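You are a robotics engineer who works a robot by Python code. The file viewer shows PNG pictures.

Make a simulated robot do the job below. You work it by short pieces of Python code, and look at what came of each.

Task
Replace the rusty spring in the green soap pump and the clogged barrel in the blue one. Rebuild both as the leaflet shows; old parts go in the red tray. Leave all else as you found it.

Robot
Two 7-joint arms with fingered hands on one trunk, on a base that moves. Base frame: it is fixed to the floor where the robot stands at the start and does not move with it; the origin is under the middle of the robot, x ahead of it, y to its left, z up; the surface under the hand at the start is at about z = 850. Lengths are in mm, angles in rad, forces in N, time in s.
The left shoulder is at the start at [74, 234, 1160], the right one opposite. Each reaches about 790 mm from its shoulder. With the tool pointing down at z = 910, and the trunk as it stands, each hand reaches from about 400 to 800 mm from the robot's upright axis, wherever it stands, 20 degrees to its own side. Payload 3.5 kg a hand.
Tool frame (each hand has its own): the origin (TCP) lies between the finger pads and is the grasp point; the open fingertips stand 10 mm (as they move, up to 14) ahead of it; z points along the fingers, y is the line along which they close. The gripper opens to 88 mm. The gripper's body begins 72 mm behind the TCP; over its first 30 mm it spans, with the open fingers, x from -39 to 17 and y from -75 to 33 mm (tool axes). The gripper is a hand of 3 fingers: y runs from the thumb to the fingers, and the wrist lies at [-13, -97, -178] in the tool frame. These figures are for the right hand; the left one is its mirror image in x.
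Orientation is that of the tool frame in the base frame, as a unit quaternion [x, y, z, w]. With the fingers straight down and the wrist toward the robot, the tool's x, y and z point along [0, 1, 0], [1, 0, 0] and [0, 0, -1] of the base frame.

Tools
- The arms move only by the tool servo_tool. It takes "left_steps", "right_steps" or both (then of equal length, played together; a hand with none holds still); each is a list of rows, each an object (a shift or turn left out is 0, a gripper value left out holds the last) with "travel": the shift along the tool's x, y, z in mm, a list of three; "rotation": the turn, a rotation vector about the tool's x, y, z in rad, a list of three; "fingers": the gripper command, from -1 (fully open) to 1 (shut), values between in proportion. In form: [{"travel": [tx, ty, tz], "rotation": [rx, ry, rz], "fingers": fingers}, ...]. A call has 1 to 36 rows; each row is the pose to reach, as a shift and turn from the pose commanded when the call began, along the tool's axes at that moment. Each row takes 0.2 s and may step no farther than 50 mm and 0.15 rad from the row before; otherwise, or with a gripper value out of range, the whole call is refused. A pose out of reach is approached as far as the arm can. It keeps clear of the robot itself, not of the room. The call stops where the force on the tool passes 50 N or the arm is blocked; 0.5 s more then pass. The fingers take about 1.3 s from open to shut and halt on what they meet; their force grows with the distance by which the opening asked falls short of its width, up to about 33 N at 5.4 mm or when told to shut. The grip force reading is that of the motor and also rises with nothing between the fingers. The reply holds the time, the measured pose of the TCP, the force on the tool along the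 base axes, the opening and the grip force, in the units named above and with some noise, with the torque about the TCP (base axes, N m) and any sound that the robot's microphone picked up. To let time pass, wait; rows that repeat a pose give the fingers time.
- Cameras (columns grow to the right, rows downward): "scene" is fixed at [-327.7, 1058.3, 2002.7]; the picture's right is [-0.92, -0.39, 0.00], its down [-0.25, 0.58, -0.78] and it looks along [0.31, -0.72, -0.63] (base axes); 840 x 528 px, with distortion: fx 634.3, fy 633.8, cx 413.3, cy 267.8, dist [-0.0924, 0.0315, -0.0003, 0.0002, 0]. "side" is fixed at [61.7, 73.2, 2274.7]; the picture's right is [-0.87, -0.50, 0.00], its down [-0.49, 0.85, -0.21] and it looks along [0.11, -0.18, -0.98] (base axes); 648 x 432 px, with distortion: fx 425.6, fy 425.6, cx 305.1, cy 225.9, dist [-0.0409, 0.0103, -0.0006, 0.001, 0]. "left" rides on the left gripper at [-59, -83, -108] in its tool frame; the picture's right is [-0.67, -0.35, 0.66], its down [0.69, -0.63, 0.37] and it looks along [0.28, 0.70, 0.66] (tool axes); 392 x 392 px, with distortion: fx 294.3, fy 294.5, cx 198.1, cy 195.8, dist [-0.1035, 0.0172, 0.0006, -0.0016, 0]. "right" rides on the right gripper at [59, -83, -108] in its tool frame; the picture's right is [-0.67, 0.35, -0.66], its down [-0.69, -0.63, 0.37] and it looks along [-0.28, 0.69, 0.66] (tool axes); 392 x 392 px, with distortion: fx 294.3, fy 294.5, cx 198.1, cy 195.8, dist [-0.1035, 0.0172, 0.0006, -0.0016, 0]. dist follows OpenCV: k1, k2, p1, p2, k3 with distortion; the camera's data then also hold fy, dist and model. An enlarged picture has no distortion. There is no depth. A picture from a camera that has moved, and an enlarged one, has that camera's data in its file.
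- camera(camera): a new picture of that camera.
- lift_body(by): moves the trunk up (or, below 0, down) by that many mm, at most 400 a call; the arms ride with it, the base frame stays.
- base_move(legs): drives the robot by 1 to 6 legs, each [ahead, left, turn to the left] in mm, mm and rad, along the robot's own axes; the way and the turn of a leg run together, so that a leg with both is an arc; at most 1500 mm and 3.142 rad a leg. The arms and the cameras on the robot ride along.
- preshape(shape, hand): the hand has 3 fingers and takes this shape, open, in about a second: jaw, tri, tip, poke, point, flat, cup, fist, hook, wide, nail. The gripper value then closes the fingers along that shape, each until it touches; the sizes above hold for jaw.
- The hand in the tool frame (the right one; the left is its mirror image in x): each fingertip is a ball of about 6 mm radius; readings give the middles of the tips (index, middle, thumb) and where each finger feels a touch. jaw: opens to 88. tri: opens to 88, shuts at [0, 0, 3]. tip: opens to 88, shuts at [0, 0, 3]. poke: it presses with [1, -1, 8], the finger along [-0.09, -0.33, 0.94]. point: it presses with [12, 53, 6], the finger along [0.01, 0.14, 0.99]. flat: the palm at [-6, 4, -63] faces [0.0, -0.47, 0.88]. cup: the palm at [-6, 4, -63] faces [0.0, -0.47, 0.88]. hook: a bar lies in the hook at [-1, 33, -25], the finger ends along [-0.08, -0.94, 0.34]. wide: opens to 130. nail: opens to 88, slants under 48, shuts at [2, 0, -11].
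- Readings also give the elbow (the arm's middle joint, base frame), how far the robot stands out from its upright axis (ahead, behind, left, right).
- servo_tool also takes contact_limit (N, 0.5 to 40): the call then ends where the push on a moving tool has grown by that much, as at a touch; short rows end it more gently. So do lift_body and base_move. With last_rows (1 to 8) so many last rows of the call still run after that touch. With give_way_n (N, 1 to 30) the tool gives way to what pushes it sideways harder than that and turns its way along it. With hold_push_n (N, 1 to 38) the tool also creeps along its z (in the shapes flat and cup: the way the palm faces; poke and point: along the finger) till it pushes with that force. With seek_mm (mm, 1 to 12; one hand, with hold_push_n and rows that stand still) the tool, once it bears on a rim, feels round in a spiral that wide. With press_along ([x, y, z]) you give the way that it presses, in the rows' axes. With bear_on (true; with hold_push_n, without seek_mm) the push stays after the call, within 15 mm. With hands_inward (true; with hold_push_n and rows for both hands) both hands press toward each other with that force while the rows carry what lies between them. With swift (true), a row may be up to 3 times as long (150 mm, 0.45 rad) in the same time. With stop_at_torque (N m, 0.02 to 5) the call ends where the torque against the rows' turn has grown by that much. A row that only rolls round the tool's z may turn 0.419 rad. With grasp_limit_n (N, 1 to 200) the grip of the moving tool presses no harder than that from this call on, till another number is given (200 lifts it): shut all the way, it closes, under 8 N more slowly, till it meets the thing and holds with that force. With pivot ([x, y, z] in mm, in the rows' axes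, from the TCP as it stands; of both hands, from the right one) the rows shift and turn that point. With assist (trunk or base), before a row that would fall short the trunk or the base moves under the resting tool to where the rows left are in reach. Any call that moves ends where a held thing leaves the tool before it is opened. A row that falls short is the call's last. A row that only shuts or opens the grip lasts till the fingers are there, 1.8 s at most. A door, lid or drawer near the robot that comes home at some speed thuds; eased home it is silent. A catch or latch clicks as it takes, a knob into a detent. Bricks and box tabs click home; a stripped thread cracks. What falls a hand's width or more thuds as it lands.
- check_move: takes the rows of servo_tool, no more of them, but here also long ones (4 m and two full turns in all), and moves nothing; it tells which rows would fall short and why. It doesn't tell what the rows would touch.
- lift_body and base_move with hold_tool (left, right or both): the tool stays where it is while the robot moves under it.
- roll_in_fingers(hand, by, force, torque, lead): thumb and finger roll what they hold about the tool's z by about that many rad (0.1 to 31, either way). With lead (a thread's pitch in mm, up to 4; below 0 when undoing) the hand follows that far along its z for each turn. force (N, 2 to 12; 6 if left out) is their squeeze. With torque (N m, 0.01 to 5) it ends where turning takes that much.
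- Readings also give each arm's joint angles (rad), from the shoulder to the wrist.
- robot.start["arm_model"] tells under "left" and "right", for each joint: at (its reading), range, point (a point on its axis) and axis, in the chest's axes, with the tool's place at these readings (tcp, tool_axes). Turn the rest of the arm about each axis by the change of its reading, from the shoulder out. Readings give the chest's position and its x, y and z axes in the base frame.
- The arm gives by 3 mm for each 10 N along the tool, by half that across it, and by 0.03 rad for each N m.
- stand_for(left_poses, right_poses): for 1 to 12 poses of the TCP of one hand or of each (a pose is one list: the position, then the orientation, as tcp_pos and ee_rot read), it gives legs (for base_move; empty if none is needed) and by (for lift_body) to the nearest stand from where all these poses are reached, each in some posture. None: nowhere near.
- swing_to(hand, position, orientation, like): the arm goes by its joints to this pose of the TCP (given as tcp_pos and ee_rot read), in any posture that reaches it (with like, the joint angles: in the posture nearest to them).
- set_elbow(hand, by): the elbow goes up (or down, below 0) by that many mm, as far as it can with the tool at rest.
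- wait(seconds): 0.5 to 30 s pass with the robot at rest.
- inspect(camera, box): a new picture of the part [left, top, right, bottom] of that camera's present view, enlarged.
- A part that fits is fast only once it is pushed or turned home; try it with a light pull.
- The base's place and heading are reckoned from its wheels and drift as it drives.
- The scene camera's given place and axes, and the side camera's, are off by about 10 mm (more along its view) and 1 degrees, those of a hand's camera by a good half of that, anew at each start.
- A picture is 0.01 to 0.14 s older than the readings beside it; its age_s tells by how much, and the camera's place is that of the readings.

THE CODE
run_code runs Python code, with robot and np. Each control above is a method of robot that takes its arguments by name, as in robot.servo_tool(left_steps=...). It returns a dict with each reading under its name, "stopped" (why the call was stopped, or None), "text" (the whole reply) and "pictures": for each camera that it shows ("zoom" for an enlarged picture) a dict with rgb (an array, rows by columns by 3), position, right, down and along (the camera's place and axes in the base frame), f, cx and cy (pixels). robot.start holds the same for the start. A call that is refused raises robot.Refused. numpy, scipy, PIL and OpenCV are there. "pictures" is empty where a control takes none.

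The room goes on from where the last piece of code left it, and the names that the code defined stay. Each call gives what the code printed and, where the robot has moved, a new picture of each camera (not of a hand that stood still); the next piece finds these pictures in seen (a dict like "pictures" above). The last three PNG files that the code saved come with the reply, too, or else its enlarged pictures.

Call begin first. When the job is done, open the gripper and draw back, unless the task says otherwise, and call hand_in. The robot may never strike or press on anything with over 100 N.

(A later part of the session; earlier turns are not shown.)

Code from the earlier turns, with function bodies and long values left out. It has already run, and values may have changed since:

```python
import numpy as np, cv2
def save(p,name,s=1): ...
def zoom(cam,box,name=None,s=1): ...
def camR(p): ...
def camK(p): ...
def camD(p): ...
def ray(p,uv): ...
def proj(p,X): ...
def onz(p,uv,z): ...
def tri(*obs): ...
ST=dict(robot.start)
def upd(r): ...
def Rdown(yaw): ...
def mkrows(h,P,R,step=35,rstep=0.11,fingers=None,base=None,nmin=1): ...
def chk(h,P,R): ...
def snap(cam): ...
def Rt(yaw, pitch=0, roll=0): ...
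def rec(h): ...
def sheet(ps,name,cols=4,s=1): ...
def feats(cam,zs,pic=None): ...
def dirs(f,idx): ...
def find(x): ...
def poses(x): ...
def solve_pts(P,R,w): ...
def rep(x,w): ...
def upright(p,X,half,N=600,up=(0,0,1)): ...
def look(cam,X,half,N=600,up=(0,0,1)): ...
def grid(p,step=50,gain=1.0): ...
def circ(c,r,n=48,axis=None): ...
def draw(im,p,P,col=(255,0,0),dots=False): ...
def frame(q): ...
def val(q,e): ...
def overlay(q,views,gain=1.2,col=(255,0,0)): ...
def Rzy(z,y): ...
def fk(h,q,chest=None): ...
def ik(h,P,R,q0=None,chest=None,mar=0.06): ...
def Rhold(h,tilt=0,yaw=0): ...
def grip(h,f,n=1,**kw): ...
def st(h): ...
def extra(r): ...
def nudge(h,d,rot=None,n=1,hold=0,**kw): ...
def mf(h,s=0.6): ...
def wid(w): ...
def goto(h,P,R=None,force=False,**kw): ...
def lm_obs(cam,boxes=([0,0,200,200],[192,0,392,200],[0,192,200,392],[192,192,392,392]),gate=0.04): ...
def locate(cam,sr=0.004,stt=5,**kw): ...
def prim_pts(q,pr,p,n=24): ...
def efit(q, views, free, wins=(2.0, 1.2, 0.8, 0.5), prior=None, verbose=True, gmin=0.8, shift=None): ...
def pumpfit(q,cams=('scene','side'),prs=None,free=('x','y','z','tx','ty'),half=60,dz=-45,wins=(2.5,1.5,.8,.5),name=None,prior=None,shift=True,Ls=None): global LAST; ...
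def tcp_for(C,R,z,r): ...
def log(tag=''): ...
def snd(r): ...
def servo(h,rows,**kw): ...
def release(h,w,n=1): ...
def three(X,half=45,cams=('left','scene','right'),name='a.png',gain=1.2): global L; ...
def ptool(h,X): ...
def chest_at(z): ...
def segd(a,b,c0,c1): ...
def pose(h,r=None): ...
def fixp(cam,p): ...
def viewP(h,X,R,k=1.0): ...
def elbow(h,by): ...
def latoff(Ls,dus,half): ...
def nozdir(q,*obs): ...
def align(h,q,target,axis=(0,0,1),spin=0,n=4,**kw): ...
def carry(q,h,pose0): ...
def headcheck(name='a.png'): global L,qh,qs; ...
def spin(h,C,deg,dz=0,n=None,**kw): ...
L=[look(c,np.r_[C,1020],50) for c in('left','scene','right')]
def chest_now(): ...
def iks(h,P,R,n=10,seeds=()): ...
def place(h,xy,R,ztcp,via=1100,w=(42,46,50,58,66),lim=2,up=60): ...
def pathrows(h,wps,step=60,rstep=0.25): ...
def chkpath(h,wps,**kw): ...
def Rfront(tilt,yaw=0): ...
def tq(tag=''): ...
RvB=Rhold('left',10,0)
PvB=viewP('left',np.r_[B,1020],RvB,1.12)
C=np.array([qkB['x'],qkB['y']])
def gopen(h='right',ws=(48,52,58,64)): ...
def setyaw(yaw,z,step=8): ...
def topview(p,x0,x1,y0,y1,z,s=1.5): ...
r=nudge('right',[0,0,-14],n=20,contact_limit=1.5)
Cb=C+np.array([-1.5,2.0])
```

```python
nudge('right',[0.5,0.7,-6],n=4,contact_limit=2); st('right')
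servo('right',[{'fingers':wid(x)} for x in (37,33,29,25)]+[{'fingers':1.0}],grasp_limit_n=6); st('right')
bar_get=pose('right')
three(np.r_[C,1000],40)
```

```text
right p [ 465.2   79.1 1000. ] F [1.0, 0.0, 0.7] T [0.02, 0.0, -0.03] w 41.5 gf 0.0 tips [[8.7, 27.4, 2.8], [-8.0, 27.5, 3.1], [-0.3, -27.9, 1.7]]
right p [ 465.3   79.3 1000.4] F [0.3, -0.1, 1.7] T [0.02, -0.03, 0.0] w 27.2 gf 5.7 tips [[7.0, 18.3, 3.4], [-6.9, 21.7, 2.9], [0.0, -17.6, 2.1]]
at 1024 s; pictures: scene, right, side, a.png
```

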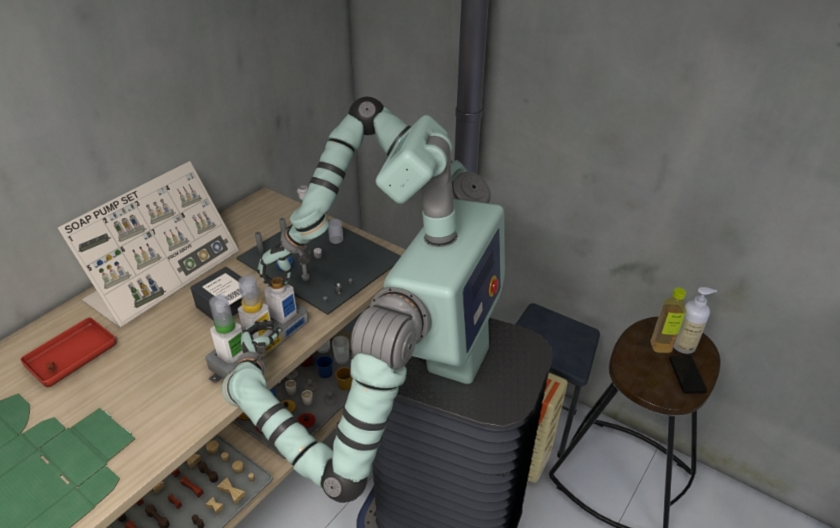

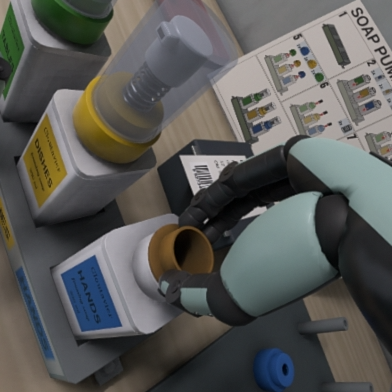

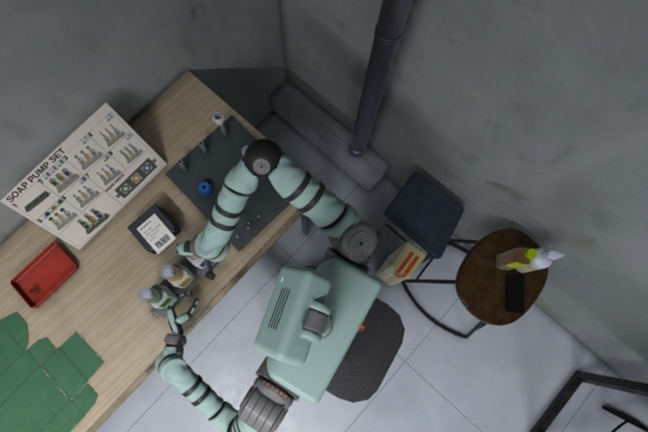

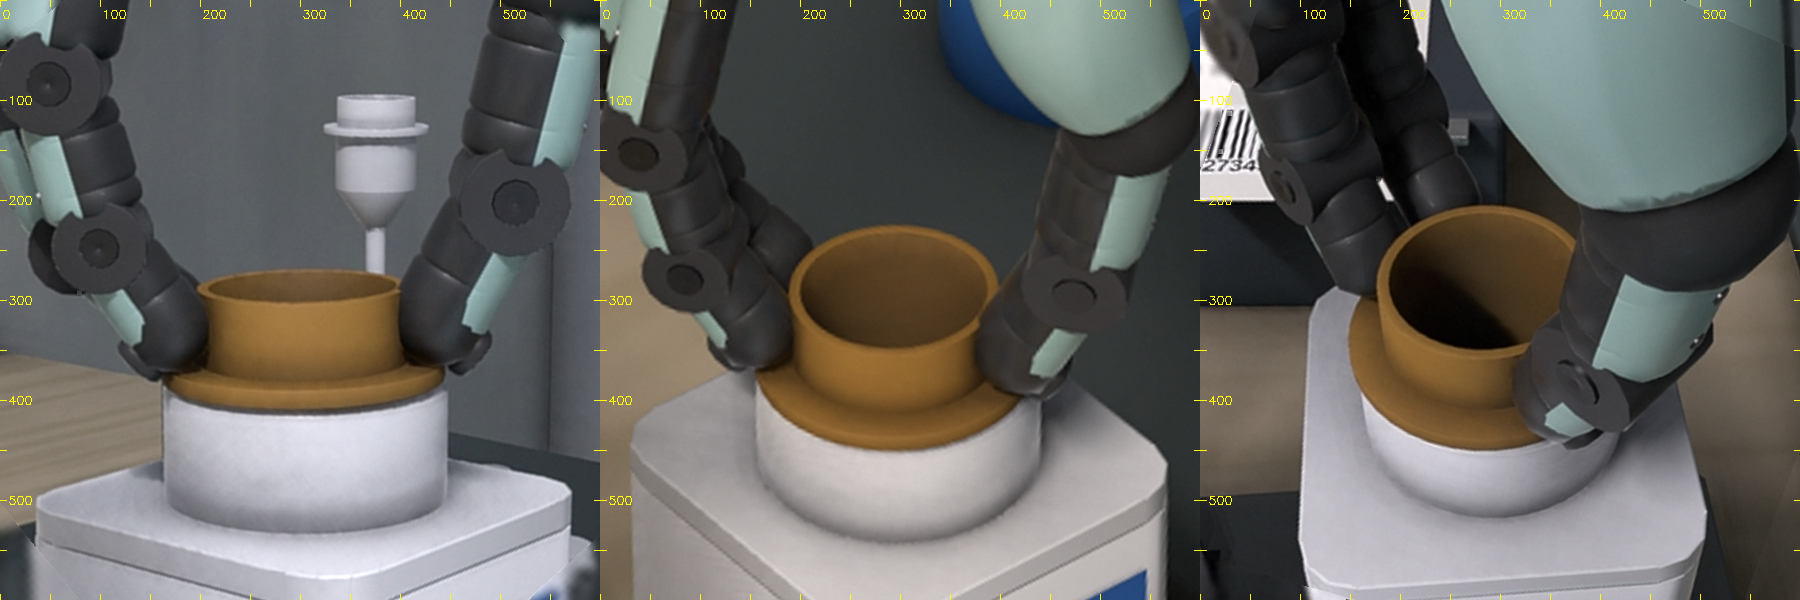

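```python
nudge('right',[0,0,2],n=2); st('right')
nudge('right',[0,0,23],n=10,contact_limit=2); log(); st('right')
three(np.r_[C,1000],45)
```

```text
right p [ 465.7   78.3 1002.2] F [-0.4, 0.2, -0.3] T [-0.02, 0.01, 0.01] w 26.5 gf 5.6 tips [[7.0, 18.3, 3.4], [-6.9, 21.7, 2.9], [0.0, -17.6, 2.1]]
 R [ 466.4   78.7 1026.8] [0.13 0.08 0.39] 26.5 | L [406.1 196.3 968.3] [-0.13 -0.01 -0.17] 14.4
right p [ 466.4   78.7 1026.8] F [0.0, -0.1, 0.8] T [0.01, -0.02, 0.0] w 26.5 gf 5.8 tips [[7.0, 18.3, 3.4], [-6.9, 21.7, 2.9], [0.0, -17.6, 2.1]]
at 1027 s; pictures: scene, right, side, a.png
```

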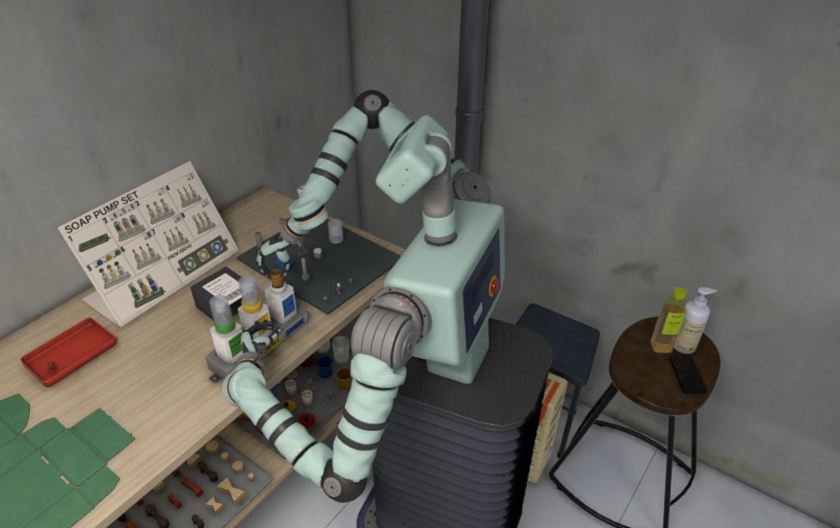

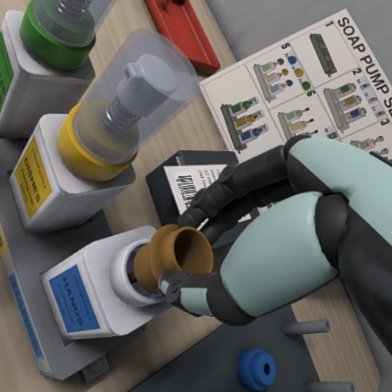

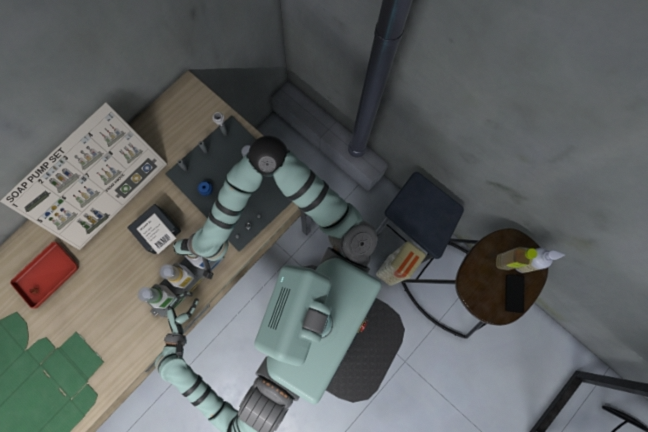

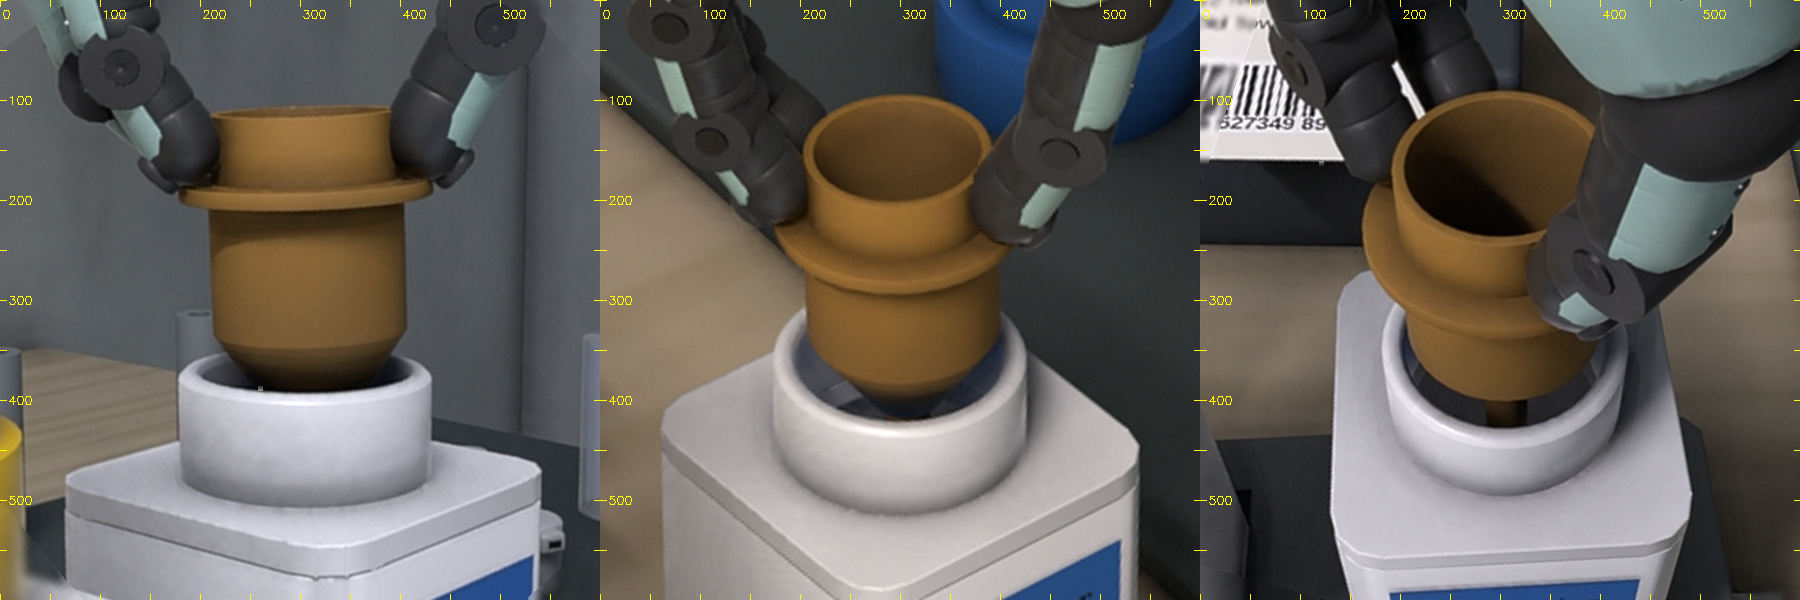

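```python
print(chk('right',[466,79,1165],pose('right')[1]))
nudge('right',[0,0,60],n=12,contact_limit=2); log()
nudge('right',[0,0,70],n=14,contact_limit=2); log(); st('right')
three(np.r_[C,1075],100)
```

```text
every row is in reach
right fingertips at the last pose, as now bent (base frame): [[480.0, 92.0, 1162.0], [487.0, 80.0, 1162.0], [449.0, 74.0, 1163.0]]
 R [ 466.2   79.3 1086.8] [-0.26  0.05  0.  ] 24.0 | L [406.  196.2 968.4] [ 0.09 -0.07 -0.16] 14.4
 R [ 467.    79.3 1156.1] [ 0.12 -0.22 -0.57] 21.7 | L [406.1 196.2 968.3] [-0.27  0.32  0.13] 14.4
right p [ 467.    79.3 1156.1] F [-0.5, 0.4, 1.1] T [0.01, 0.01, 0.0] w 21.7 gf 4.6 tips [[6.6, 15.9, 2.3], [-7.1, 17.7, 3.2], [0.4, -17.4, 2.8]]
at 1034 s; pictures: scene, right, side, a.png
```

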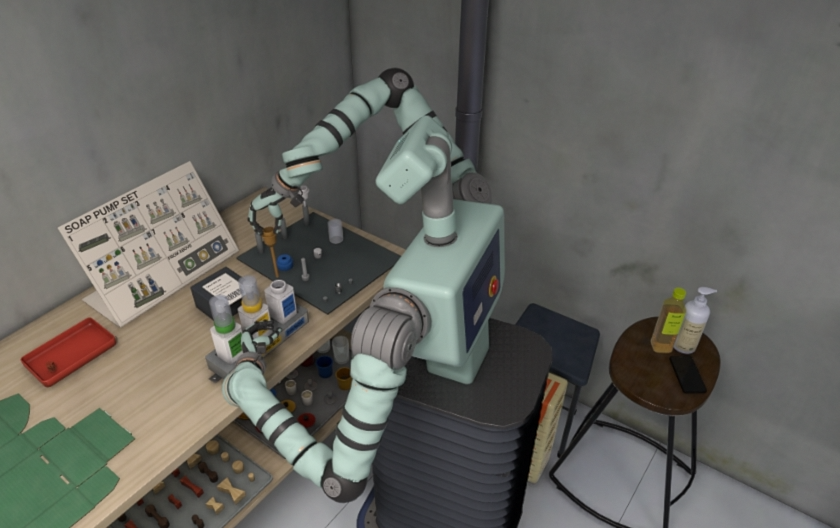

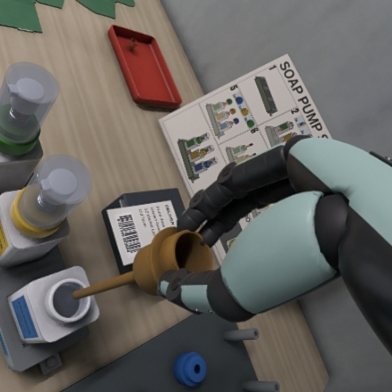

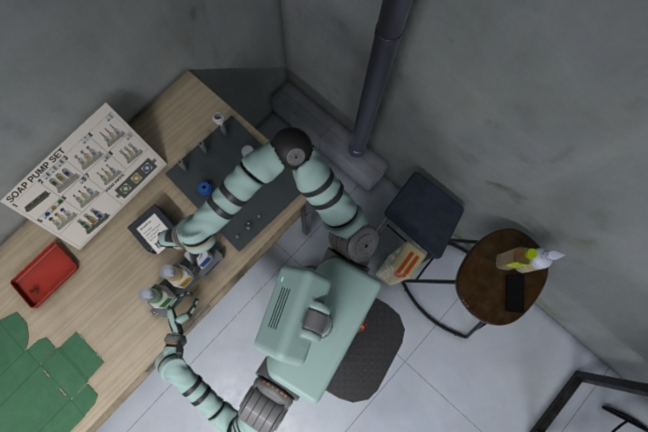

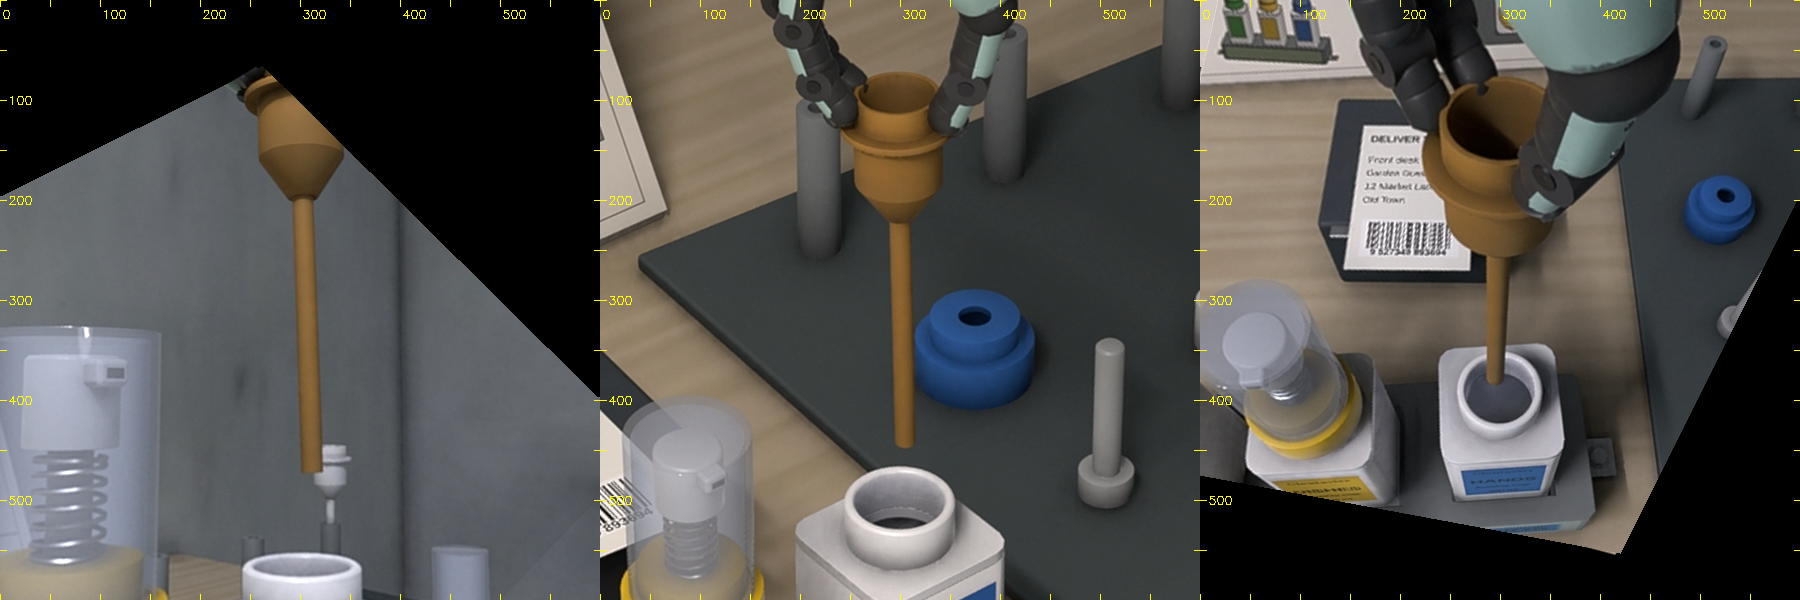

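```python
three(np.r_[C,1145],35,cams=('scene','right','side'))
print(ST.keys()); print({k:v for k,v in ST.items() if k.startswith('right') and ('touch' in k or 'tip' in k or 'grip' in k or 'open' in k)})
```

```text
dict_keys(['stopped', 'text', 'time', 'left_tcp_pos', 'left_ee_rot', 'left_ft_force', 'left_ft_torque', 'left_grip_width', 'left_gripper_force', 'left_shape', 'left_fingertips', 'left_joint angles', 'left_elbow', 'right_tcp_pos', 'right_ee_rot', 'right_ft_force', 'right_ft_torque', 'right_grip_width', 'right_gripper_force', 'right_shape', 'right_fingertips', 'right_joint angles', 'right_elbow', 'trunk travel left (down, up)', 'robot x, y, heading', 'stands out', 'chest position', 'chest axes', 'pictures', 'arm_model', 'left_mean force', 'right_mean force', "left joints allow a turn about the tool's z of", "right joints allow a turn about the tool's z of", 'left_touch', 'right hand out of reach, approached as far as the arm can', 'right_touch', 'stopped in row 16 (right hand)', 'heard', 'stopped in row 14 (right hand)', 'stopped in row 9 (right hand)', 'stopped in row 4 (right hand)', 'stopped in row 19 (right hand)', 'stopped in row 15 (right hand)', 'stopped in row 13 (right hand)', 'stopped in row 12 (right hand)', 'stopped in row 18 (right hand)'])
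{'right_grip_width': 21.7, 'right_gripper_force': 4.6, 'right_fingertips': [[6.6, 15.9, 2.3], [-7.1, 17.7, 3.2], [0.4, -17.4, 2.8]], 'right_touch': [[5.0, 11.7, 2.8], [-7.5, 14.5, 3.1], [-0.2, -11.6, 3.6]]}
at 1034 s; pictures: a.png
```

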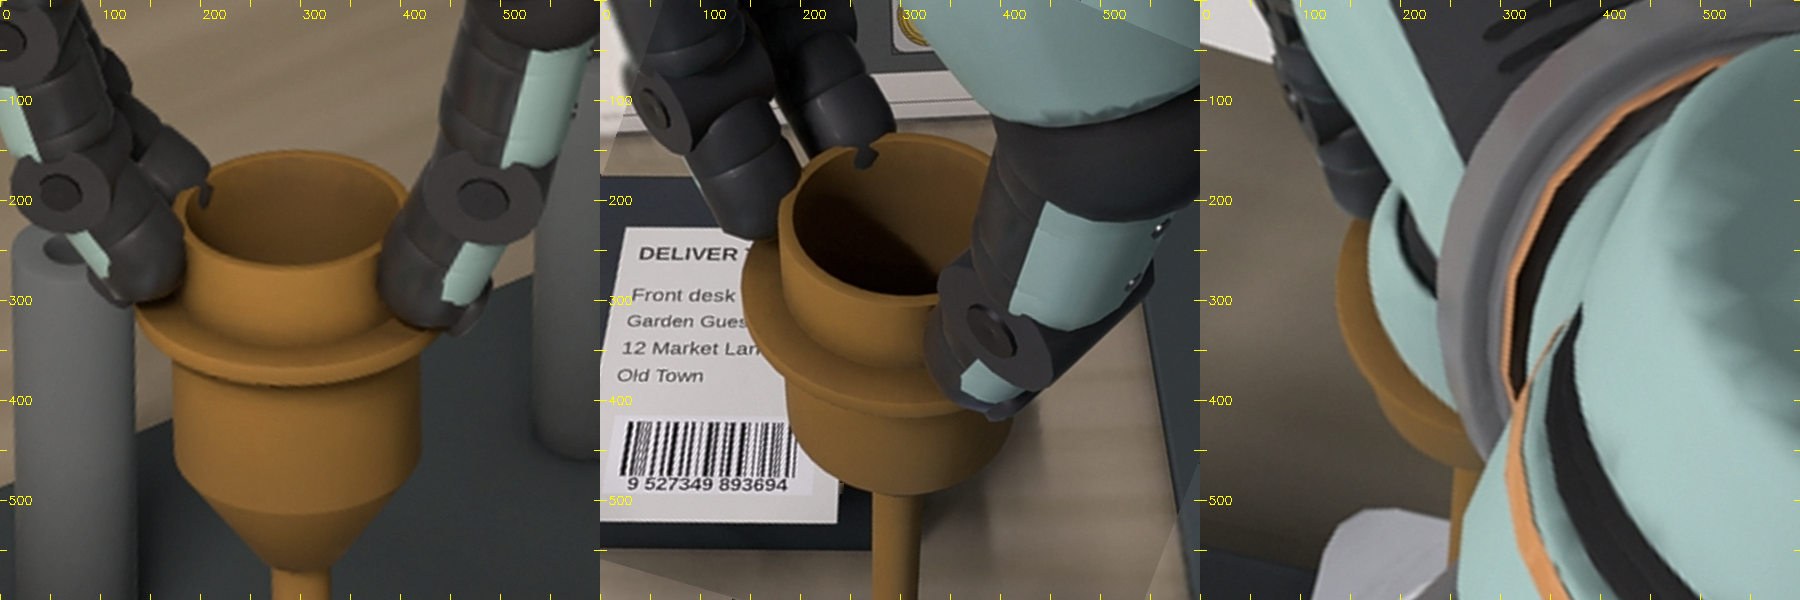

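```python
Rh=Rhold('left',3,0); print(Rh.as_matrix())
Xb,_r=tri((L[0],(297,462)),(L[1],(300,400))); print(Xb,_r)
zt=Rh.apply([0,0,1])
Pg=np.array([466.5,79,1133.])
wps=[(PvB+[0,0,165],RvB),(Pg-70*zt,Rh),(Pg,Rh)]
chkpath('left',wps)
print(ST['left_elbow'])
```

```text
[[ 0.01  0.98 -0.22]
 [ 0.05 -0.22 -0.97]
 [-1.   -0.   -0.05]]
[ 469.2    77.39 1121.14] [0.69 0.69]
7 every row is in reach
left fingertips at the last pose, as now bent (base frame): [[476.0, 72.0, 1140.0], [476.0, 72.0, 1126.0], [450.0, 78.0, 1133.0]]
[78.8, 456.6, 917.4]
at 1034 s; pictures: scene, side
```

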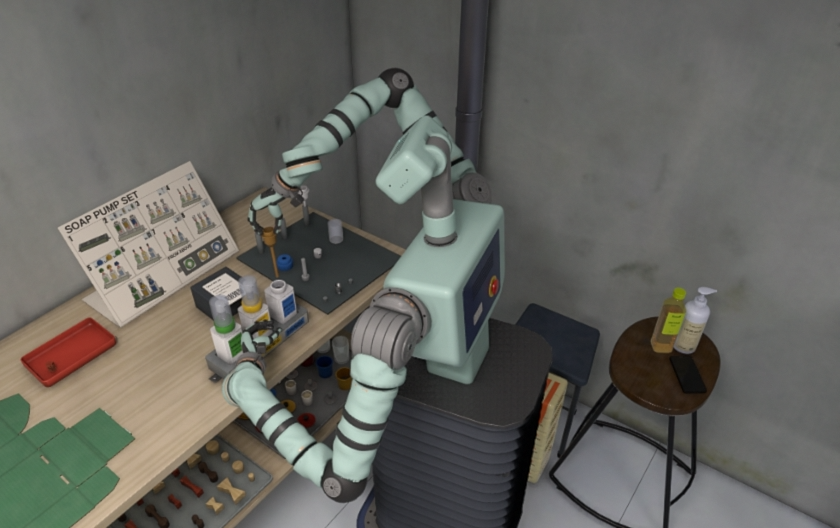

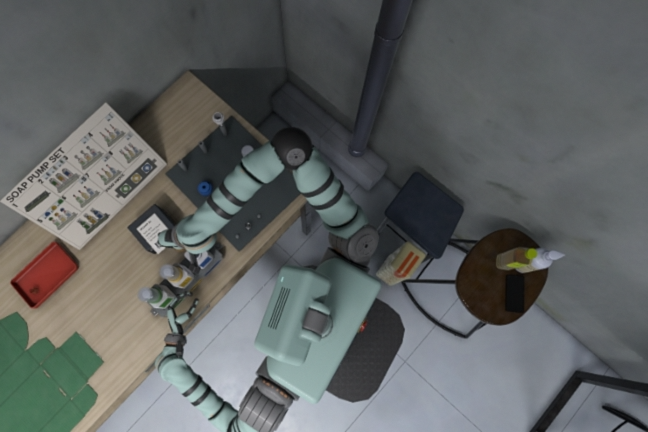

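```python
goto('left',PvB+[0,0,168],RvB)
grip('left',wid(54),grasp_limit_n=6)
goto('left',Pg-55*zt,Rh,fix=1); st('left'); st('right')
three([467,79,1135],50)
```

```text
goto err left [-0.96 -1.71 -0.45] [ 0.04 -0.04 -0.1 ]
left p [ 477.1  132.  1134.8] F [-0.2, 0.5, 0.3] T [0.0, -0.01, -0.01] w 53.7 gf 0.0 tips [[-7.0, 33.2, 2.4], [7.0, 32.8, 3.5], [-0.2, -34.2, 2.5]]
right p [ 466.8   79.9 1156.5] F [0.2, 0.0, -0.1] T [0.02, 0.02, 0.0] w 22.1 gf 5.7 tips [[6.6, 15.9, 2.3], [-8.3, 18.1, 3.0], [0.2, -16.5, 1.9]]
at 1039 s; pictures: scene, left, side, a.png
```

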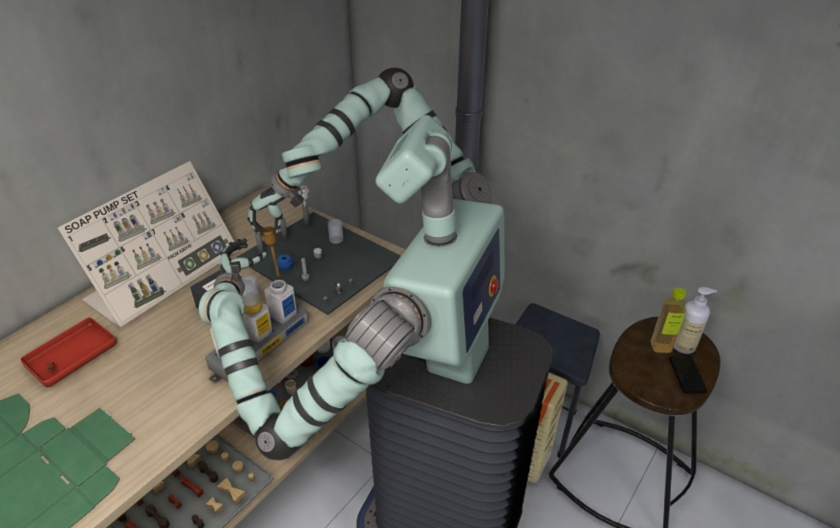

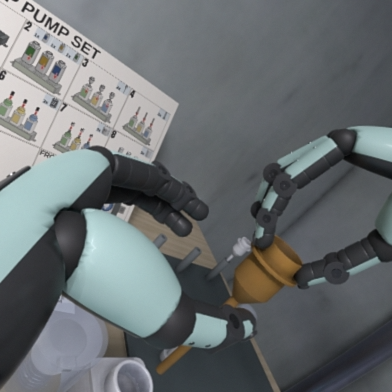

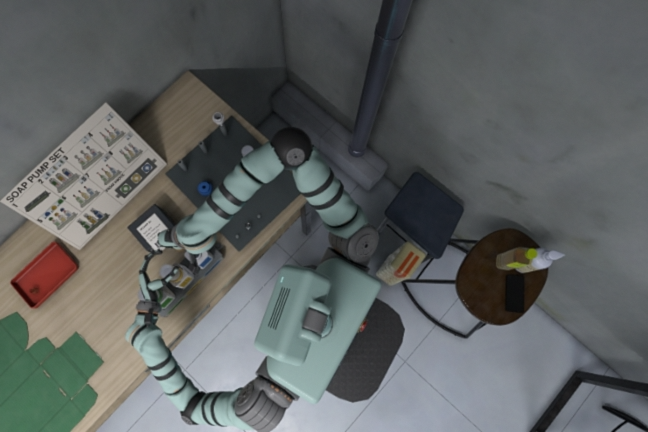

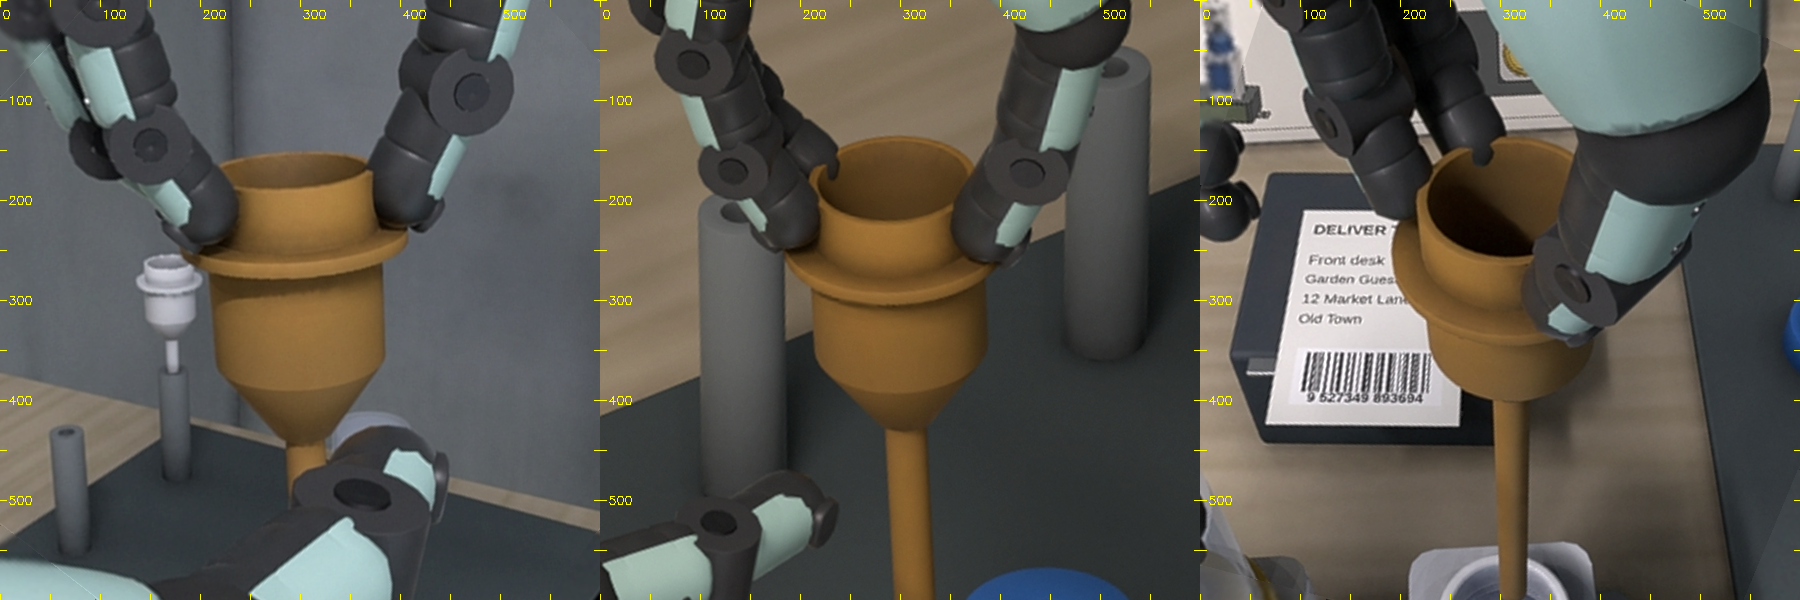

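```python
Pg=np.array([467,78.3,1129.5])
goto('left',Pg-25*zt,Rh,fix=1,contact_limit=2)
goto('left',Pg-0.5*zt,Rh,fix=1,contact_limit=2,step=8); st('left'); st('right')
three([467,79,1135],50)
```

```text
goto err left [-0.59 -1.06 -1.71] [-0.04  0.16  0.12]
left p [ 466.7   77.  1129.4] F [0.7, -0.1, -0.5] T [0.03, 0.02, -0.02] w 53.7 gf 0.0 tips [[-7.0, 33.2, 2.4], [7.0, 32.8, 3.5], [-0.2, -34.2, 2.5]]
right p [ 466.8   79.6 1156.5] F [0.3, -0.8, -0.6] T [-0.01, -0.02, -0.01] w 20.6 gf 4.7 tips [[6.6, 15.9, 2.3], [-8.3, 18.1, 3.0], [-0.1, -16.0, 2.6]]
at 1044 s; pictures: scene, left, side, a.png
```

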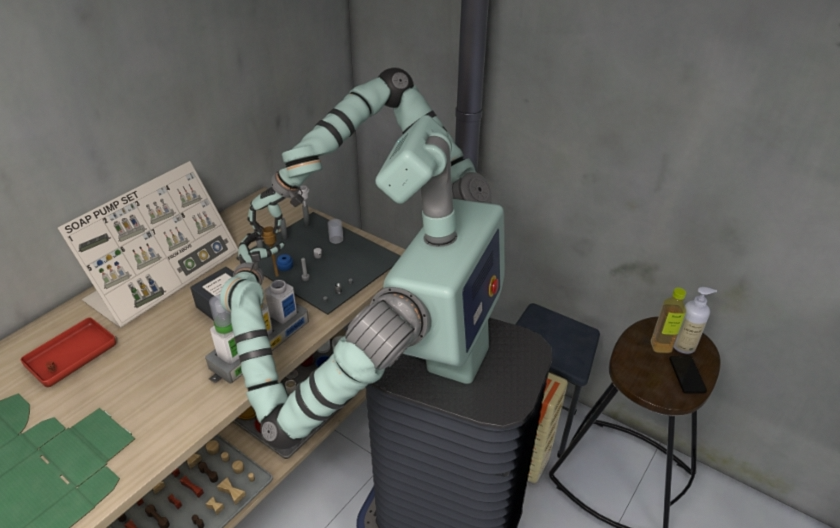

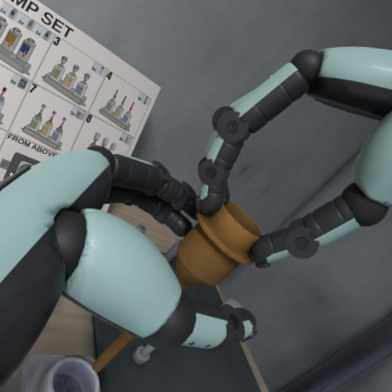

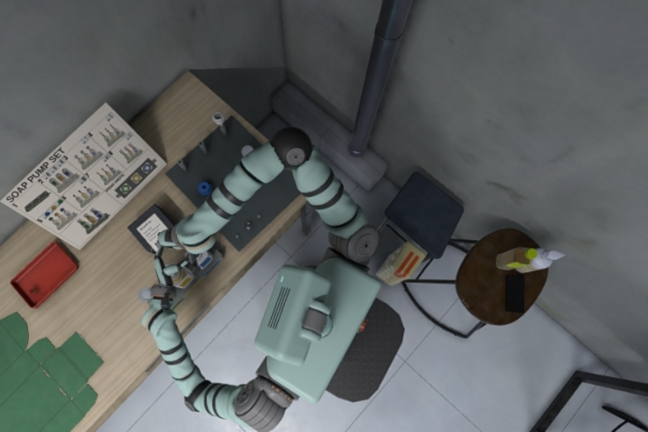

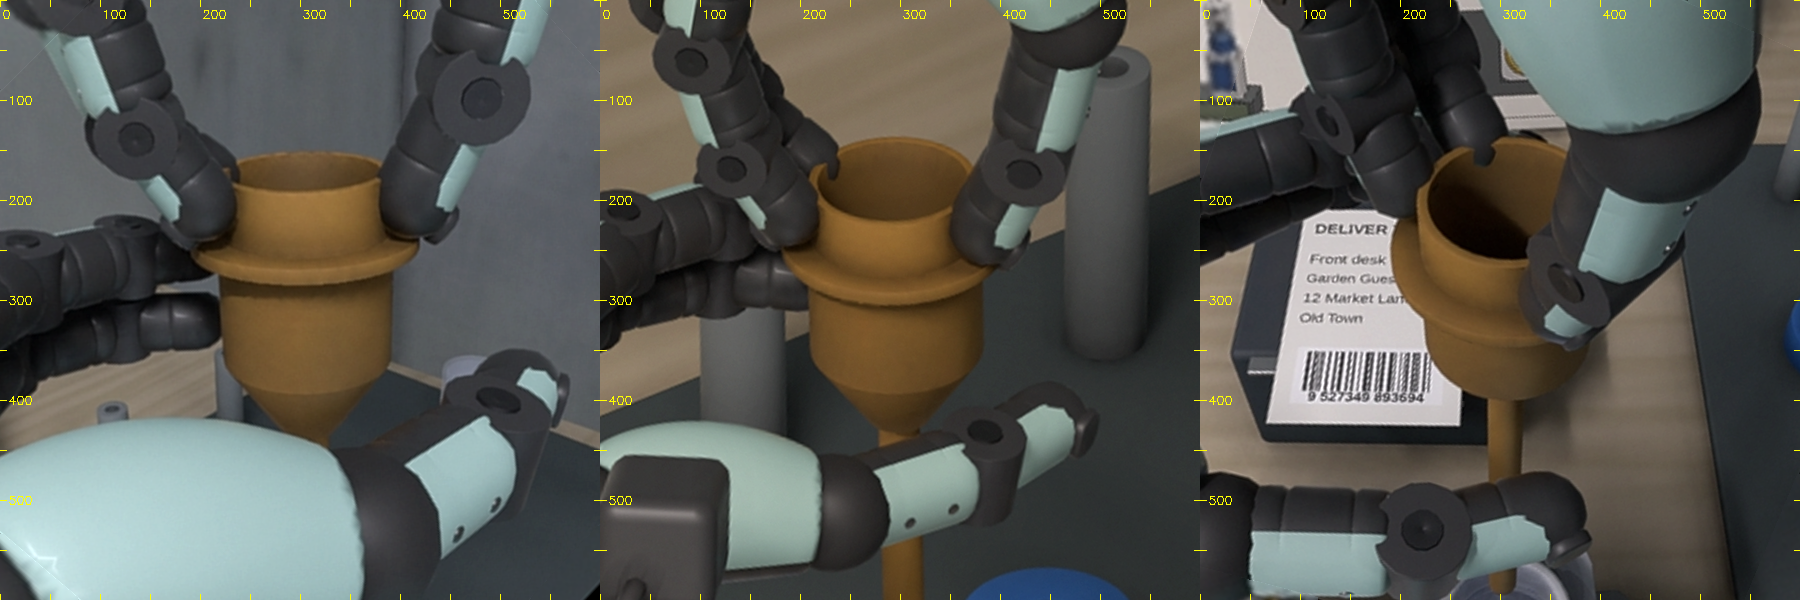

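```python
nudge('left',-3*zt,n=2); st('left')
servo('left',[{'fingers':wid(x)} for x in (46,40,35,31,27)]+[{'fingers':1.0}],grasp_limit_n=5); st('left'); st('right')
print(ST['left_touch'])
three([467,79,1135],50)
```

```text
left p [ 467.    81.9 1128.3] F [0.5, 0.4, 0.3] T [0.05, 0.04, 0.03] w 53.7 gf 0.1 tips [[-7.0, 33.2, 2.4], [7.0, 32.8, 3.5], [-0.2, -34.2, 2.5]]
left p [ 467.    81.6 1128.2] F [-0.6, -0.9, 0.1] T [0.04, 0.01, -0.02] w 27.4 gf 4.6 tips [[-7.2, 19.4, 4.0], [7.4, 19.7, 2.5], [0.5, -17.8, 2.5]]
right p [ 466.8   79.7 1156.5] F [-0.9, 1.1, 0.3] T [0.0, -0.02, -0.01] w 21.6 gf 5.0 tips [[6.6, 15.9, 2.3], [-6.8, 17.8, 2.8], [0.9, -15.7, 2.0]]
[[-7.5, 15.9, 3.2], [4.9, 15.1, 2.9], [0.0, -13.3, 2.1]]
at 1048 s; pictures: scene, left, side, a.png
```

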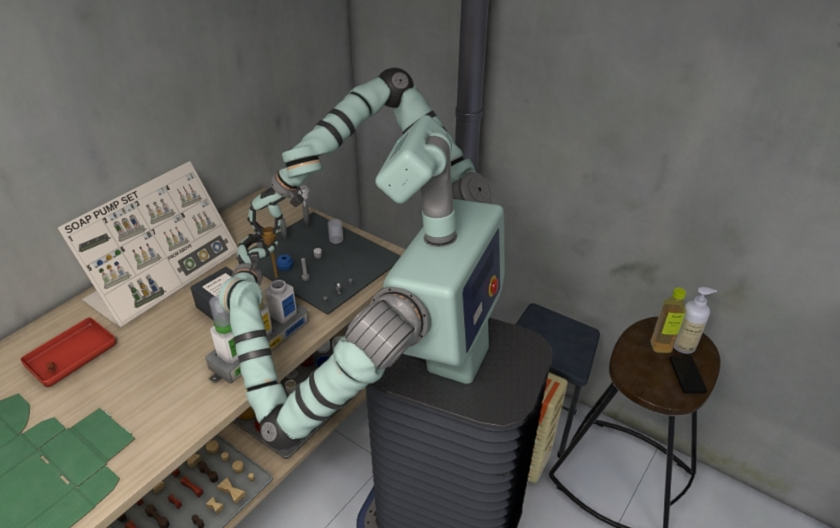

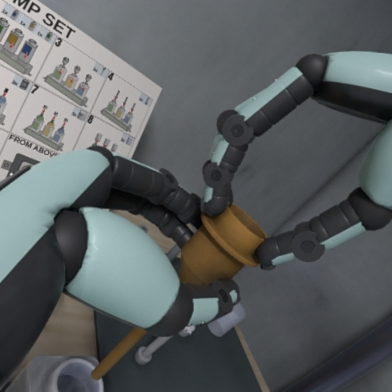

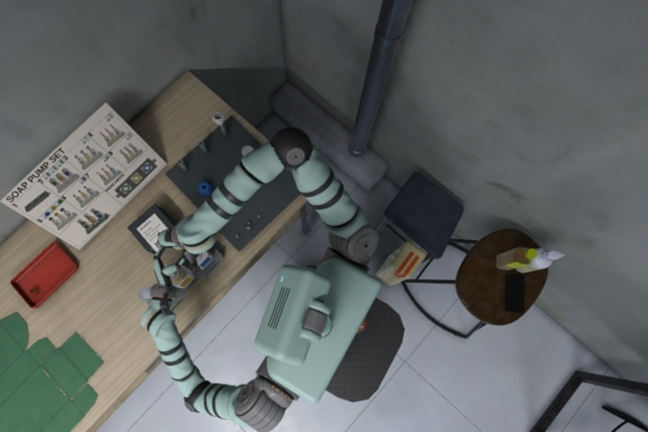

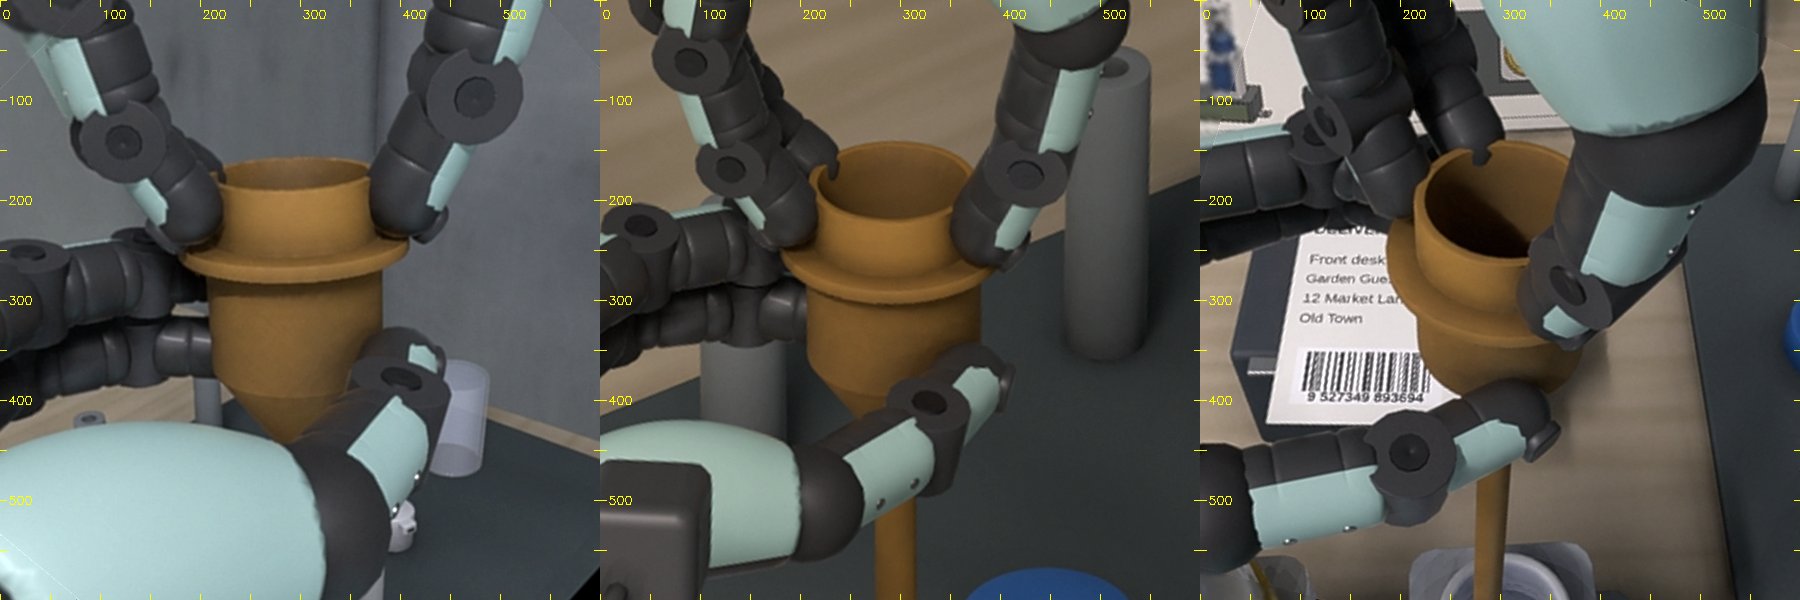

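```python
servo('right',[{'fingers':wid(x)} for x in (26,32,38,44)]); st('left'); print(ST['left_touch'])
nudge('right',[0,0,30],n=4,contact_limit=2); st('left'); print(ST['left_touch'])
three([467,79,1095],75)
```

```text
left p [ 466.9   81.7 1128.2] F [-0.9, -0.5, -0.7] T [-0.02, 0.0, -0.01] w 26.6 gf 5.1 tips [[-6.7, 20.3, 3.0], [7.4, 19.7, 2.5], [0.5, -17.8, 2.5]]
[[-6.9, 15.8, 3.2], [4.5, 15.7, 3.5], [1.1, -13.1, 2.2]]
left p [ 467.    81.7 1128.2] F [0.3, -0.3, 0.1] T [0.01, -0.03, 0.0] w 26.6 gf 4.7 tips [[-6.7, 20.3, 3.0], [7.4, 19.7, 2.5], [0.5, -17.8, 2.5]]
[[-6.7, 16.5, 2.6], [4.4, 14.5, 2.5], [1.1, -13.0, 2.1]]
at 1051 s; pictures: scene, right, side, a.png
```

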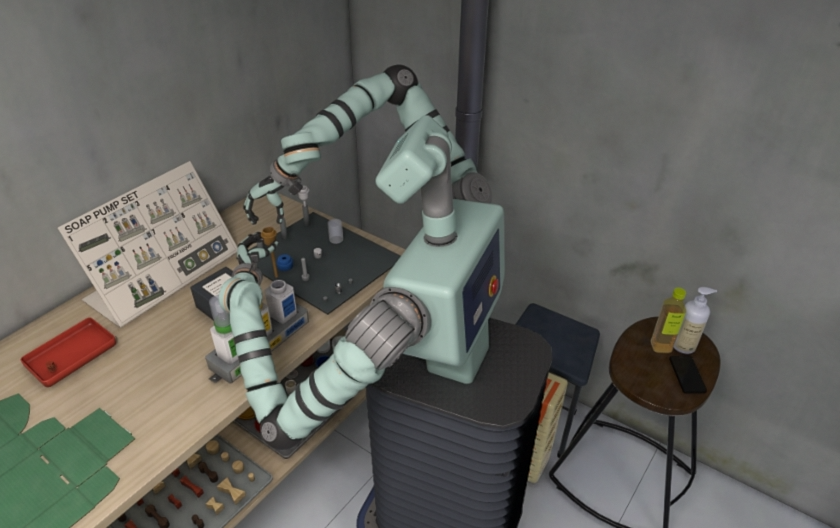

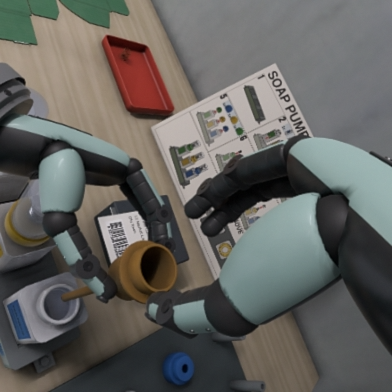

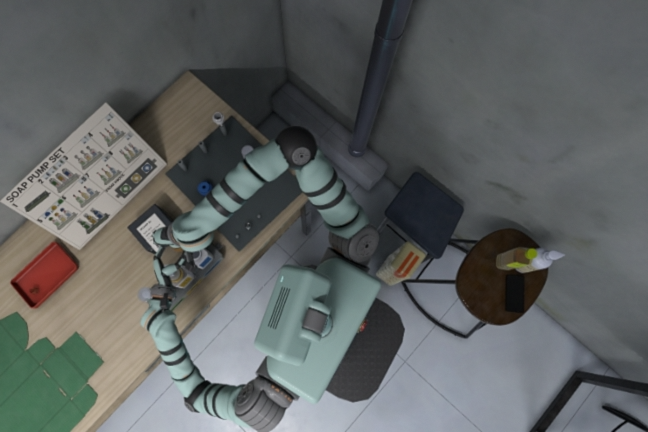

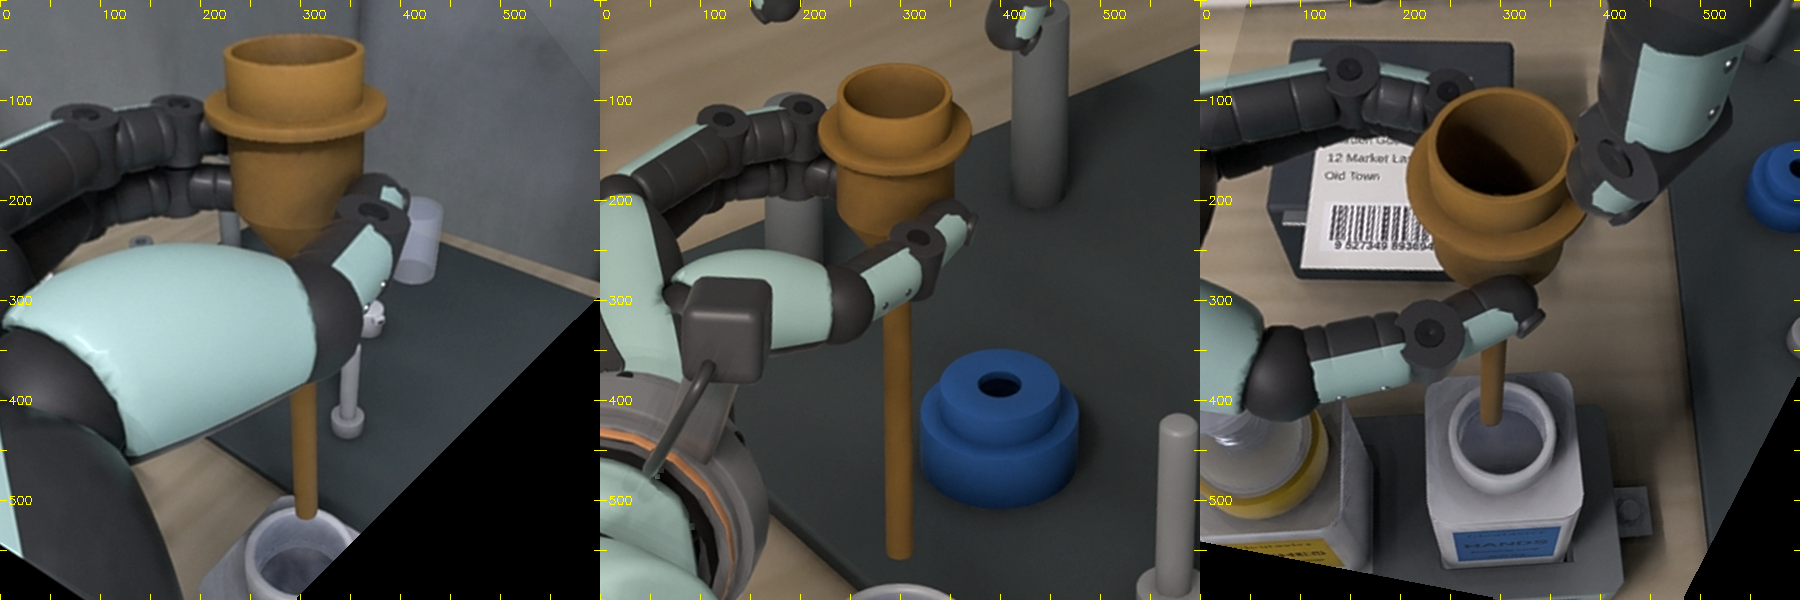

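```python
goto('right',[470,-130,1190],Rt(10))
goto('left',[467,82,1215],Rh); st('left')
ps=fixp('scene',snap('scene')); pd=fixp('side',snap('side'))
for a,b in [((58,229),(0,190)),((191,161),(107,103)),((120,325),(79,249)),((238,251),(167,165))]:
    print(tri((ps,a),(pd,b)))
print(ST['stands out'],ST['robot x, y, heading'],ST['chest position'],ST['trunk travel left (down, up)'])
sheet([topview(ps,700,1100,150,600,856,1.5),topview(pd,700,1100,150,600,856,1.5)],'a.png',2)
```

```text
goto err right [ 1.4  2.1 -0.4] [-0.24 -0.1   0.14]
goto err left [-1.4 -1.   1.7] [ 0.05 -0.08 -0.  ]
left p [ 464.6   80.6 1216.7] F [-0.1, -0.1, -0.2] T [-0.01, -0.02, 0.04] w 26.6 gf 5.2 tips [[-6.7, 20.3, 3.0], [7.4, 19.7, 2.5], [0.5, -17.8, 2.5]]
(array([1055.28,  213.12, 1085.1 ]), array([2.48, 2.48]))
(array([ 914.91, -173.61, 1117.18]), array([0.2, 0.2]))
(array([865.25, 267.81, 859.58]), array([0.33, 0.33]))
(array([ 771.9 , -137.71,  855.28]), array([1.29, 1.29]))
[519.0, 243.0, 438.0, 515.0] [9.2, 70.0, -0.002] [14.5, 70.3, 1181.7] [-258.0, 197.0]
at 1055 s; pictures: scene, right, left, side, a.png
```

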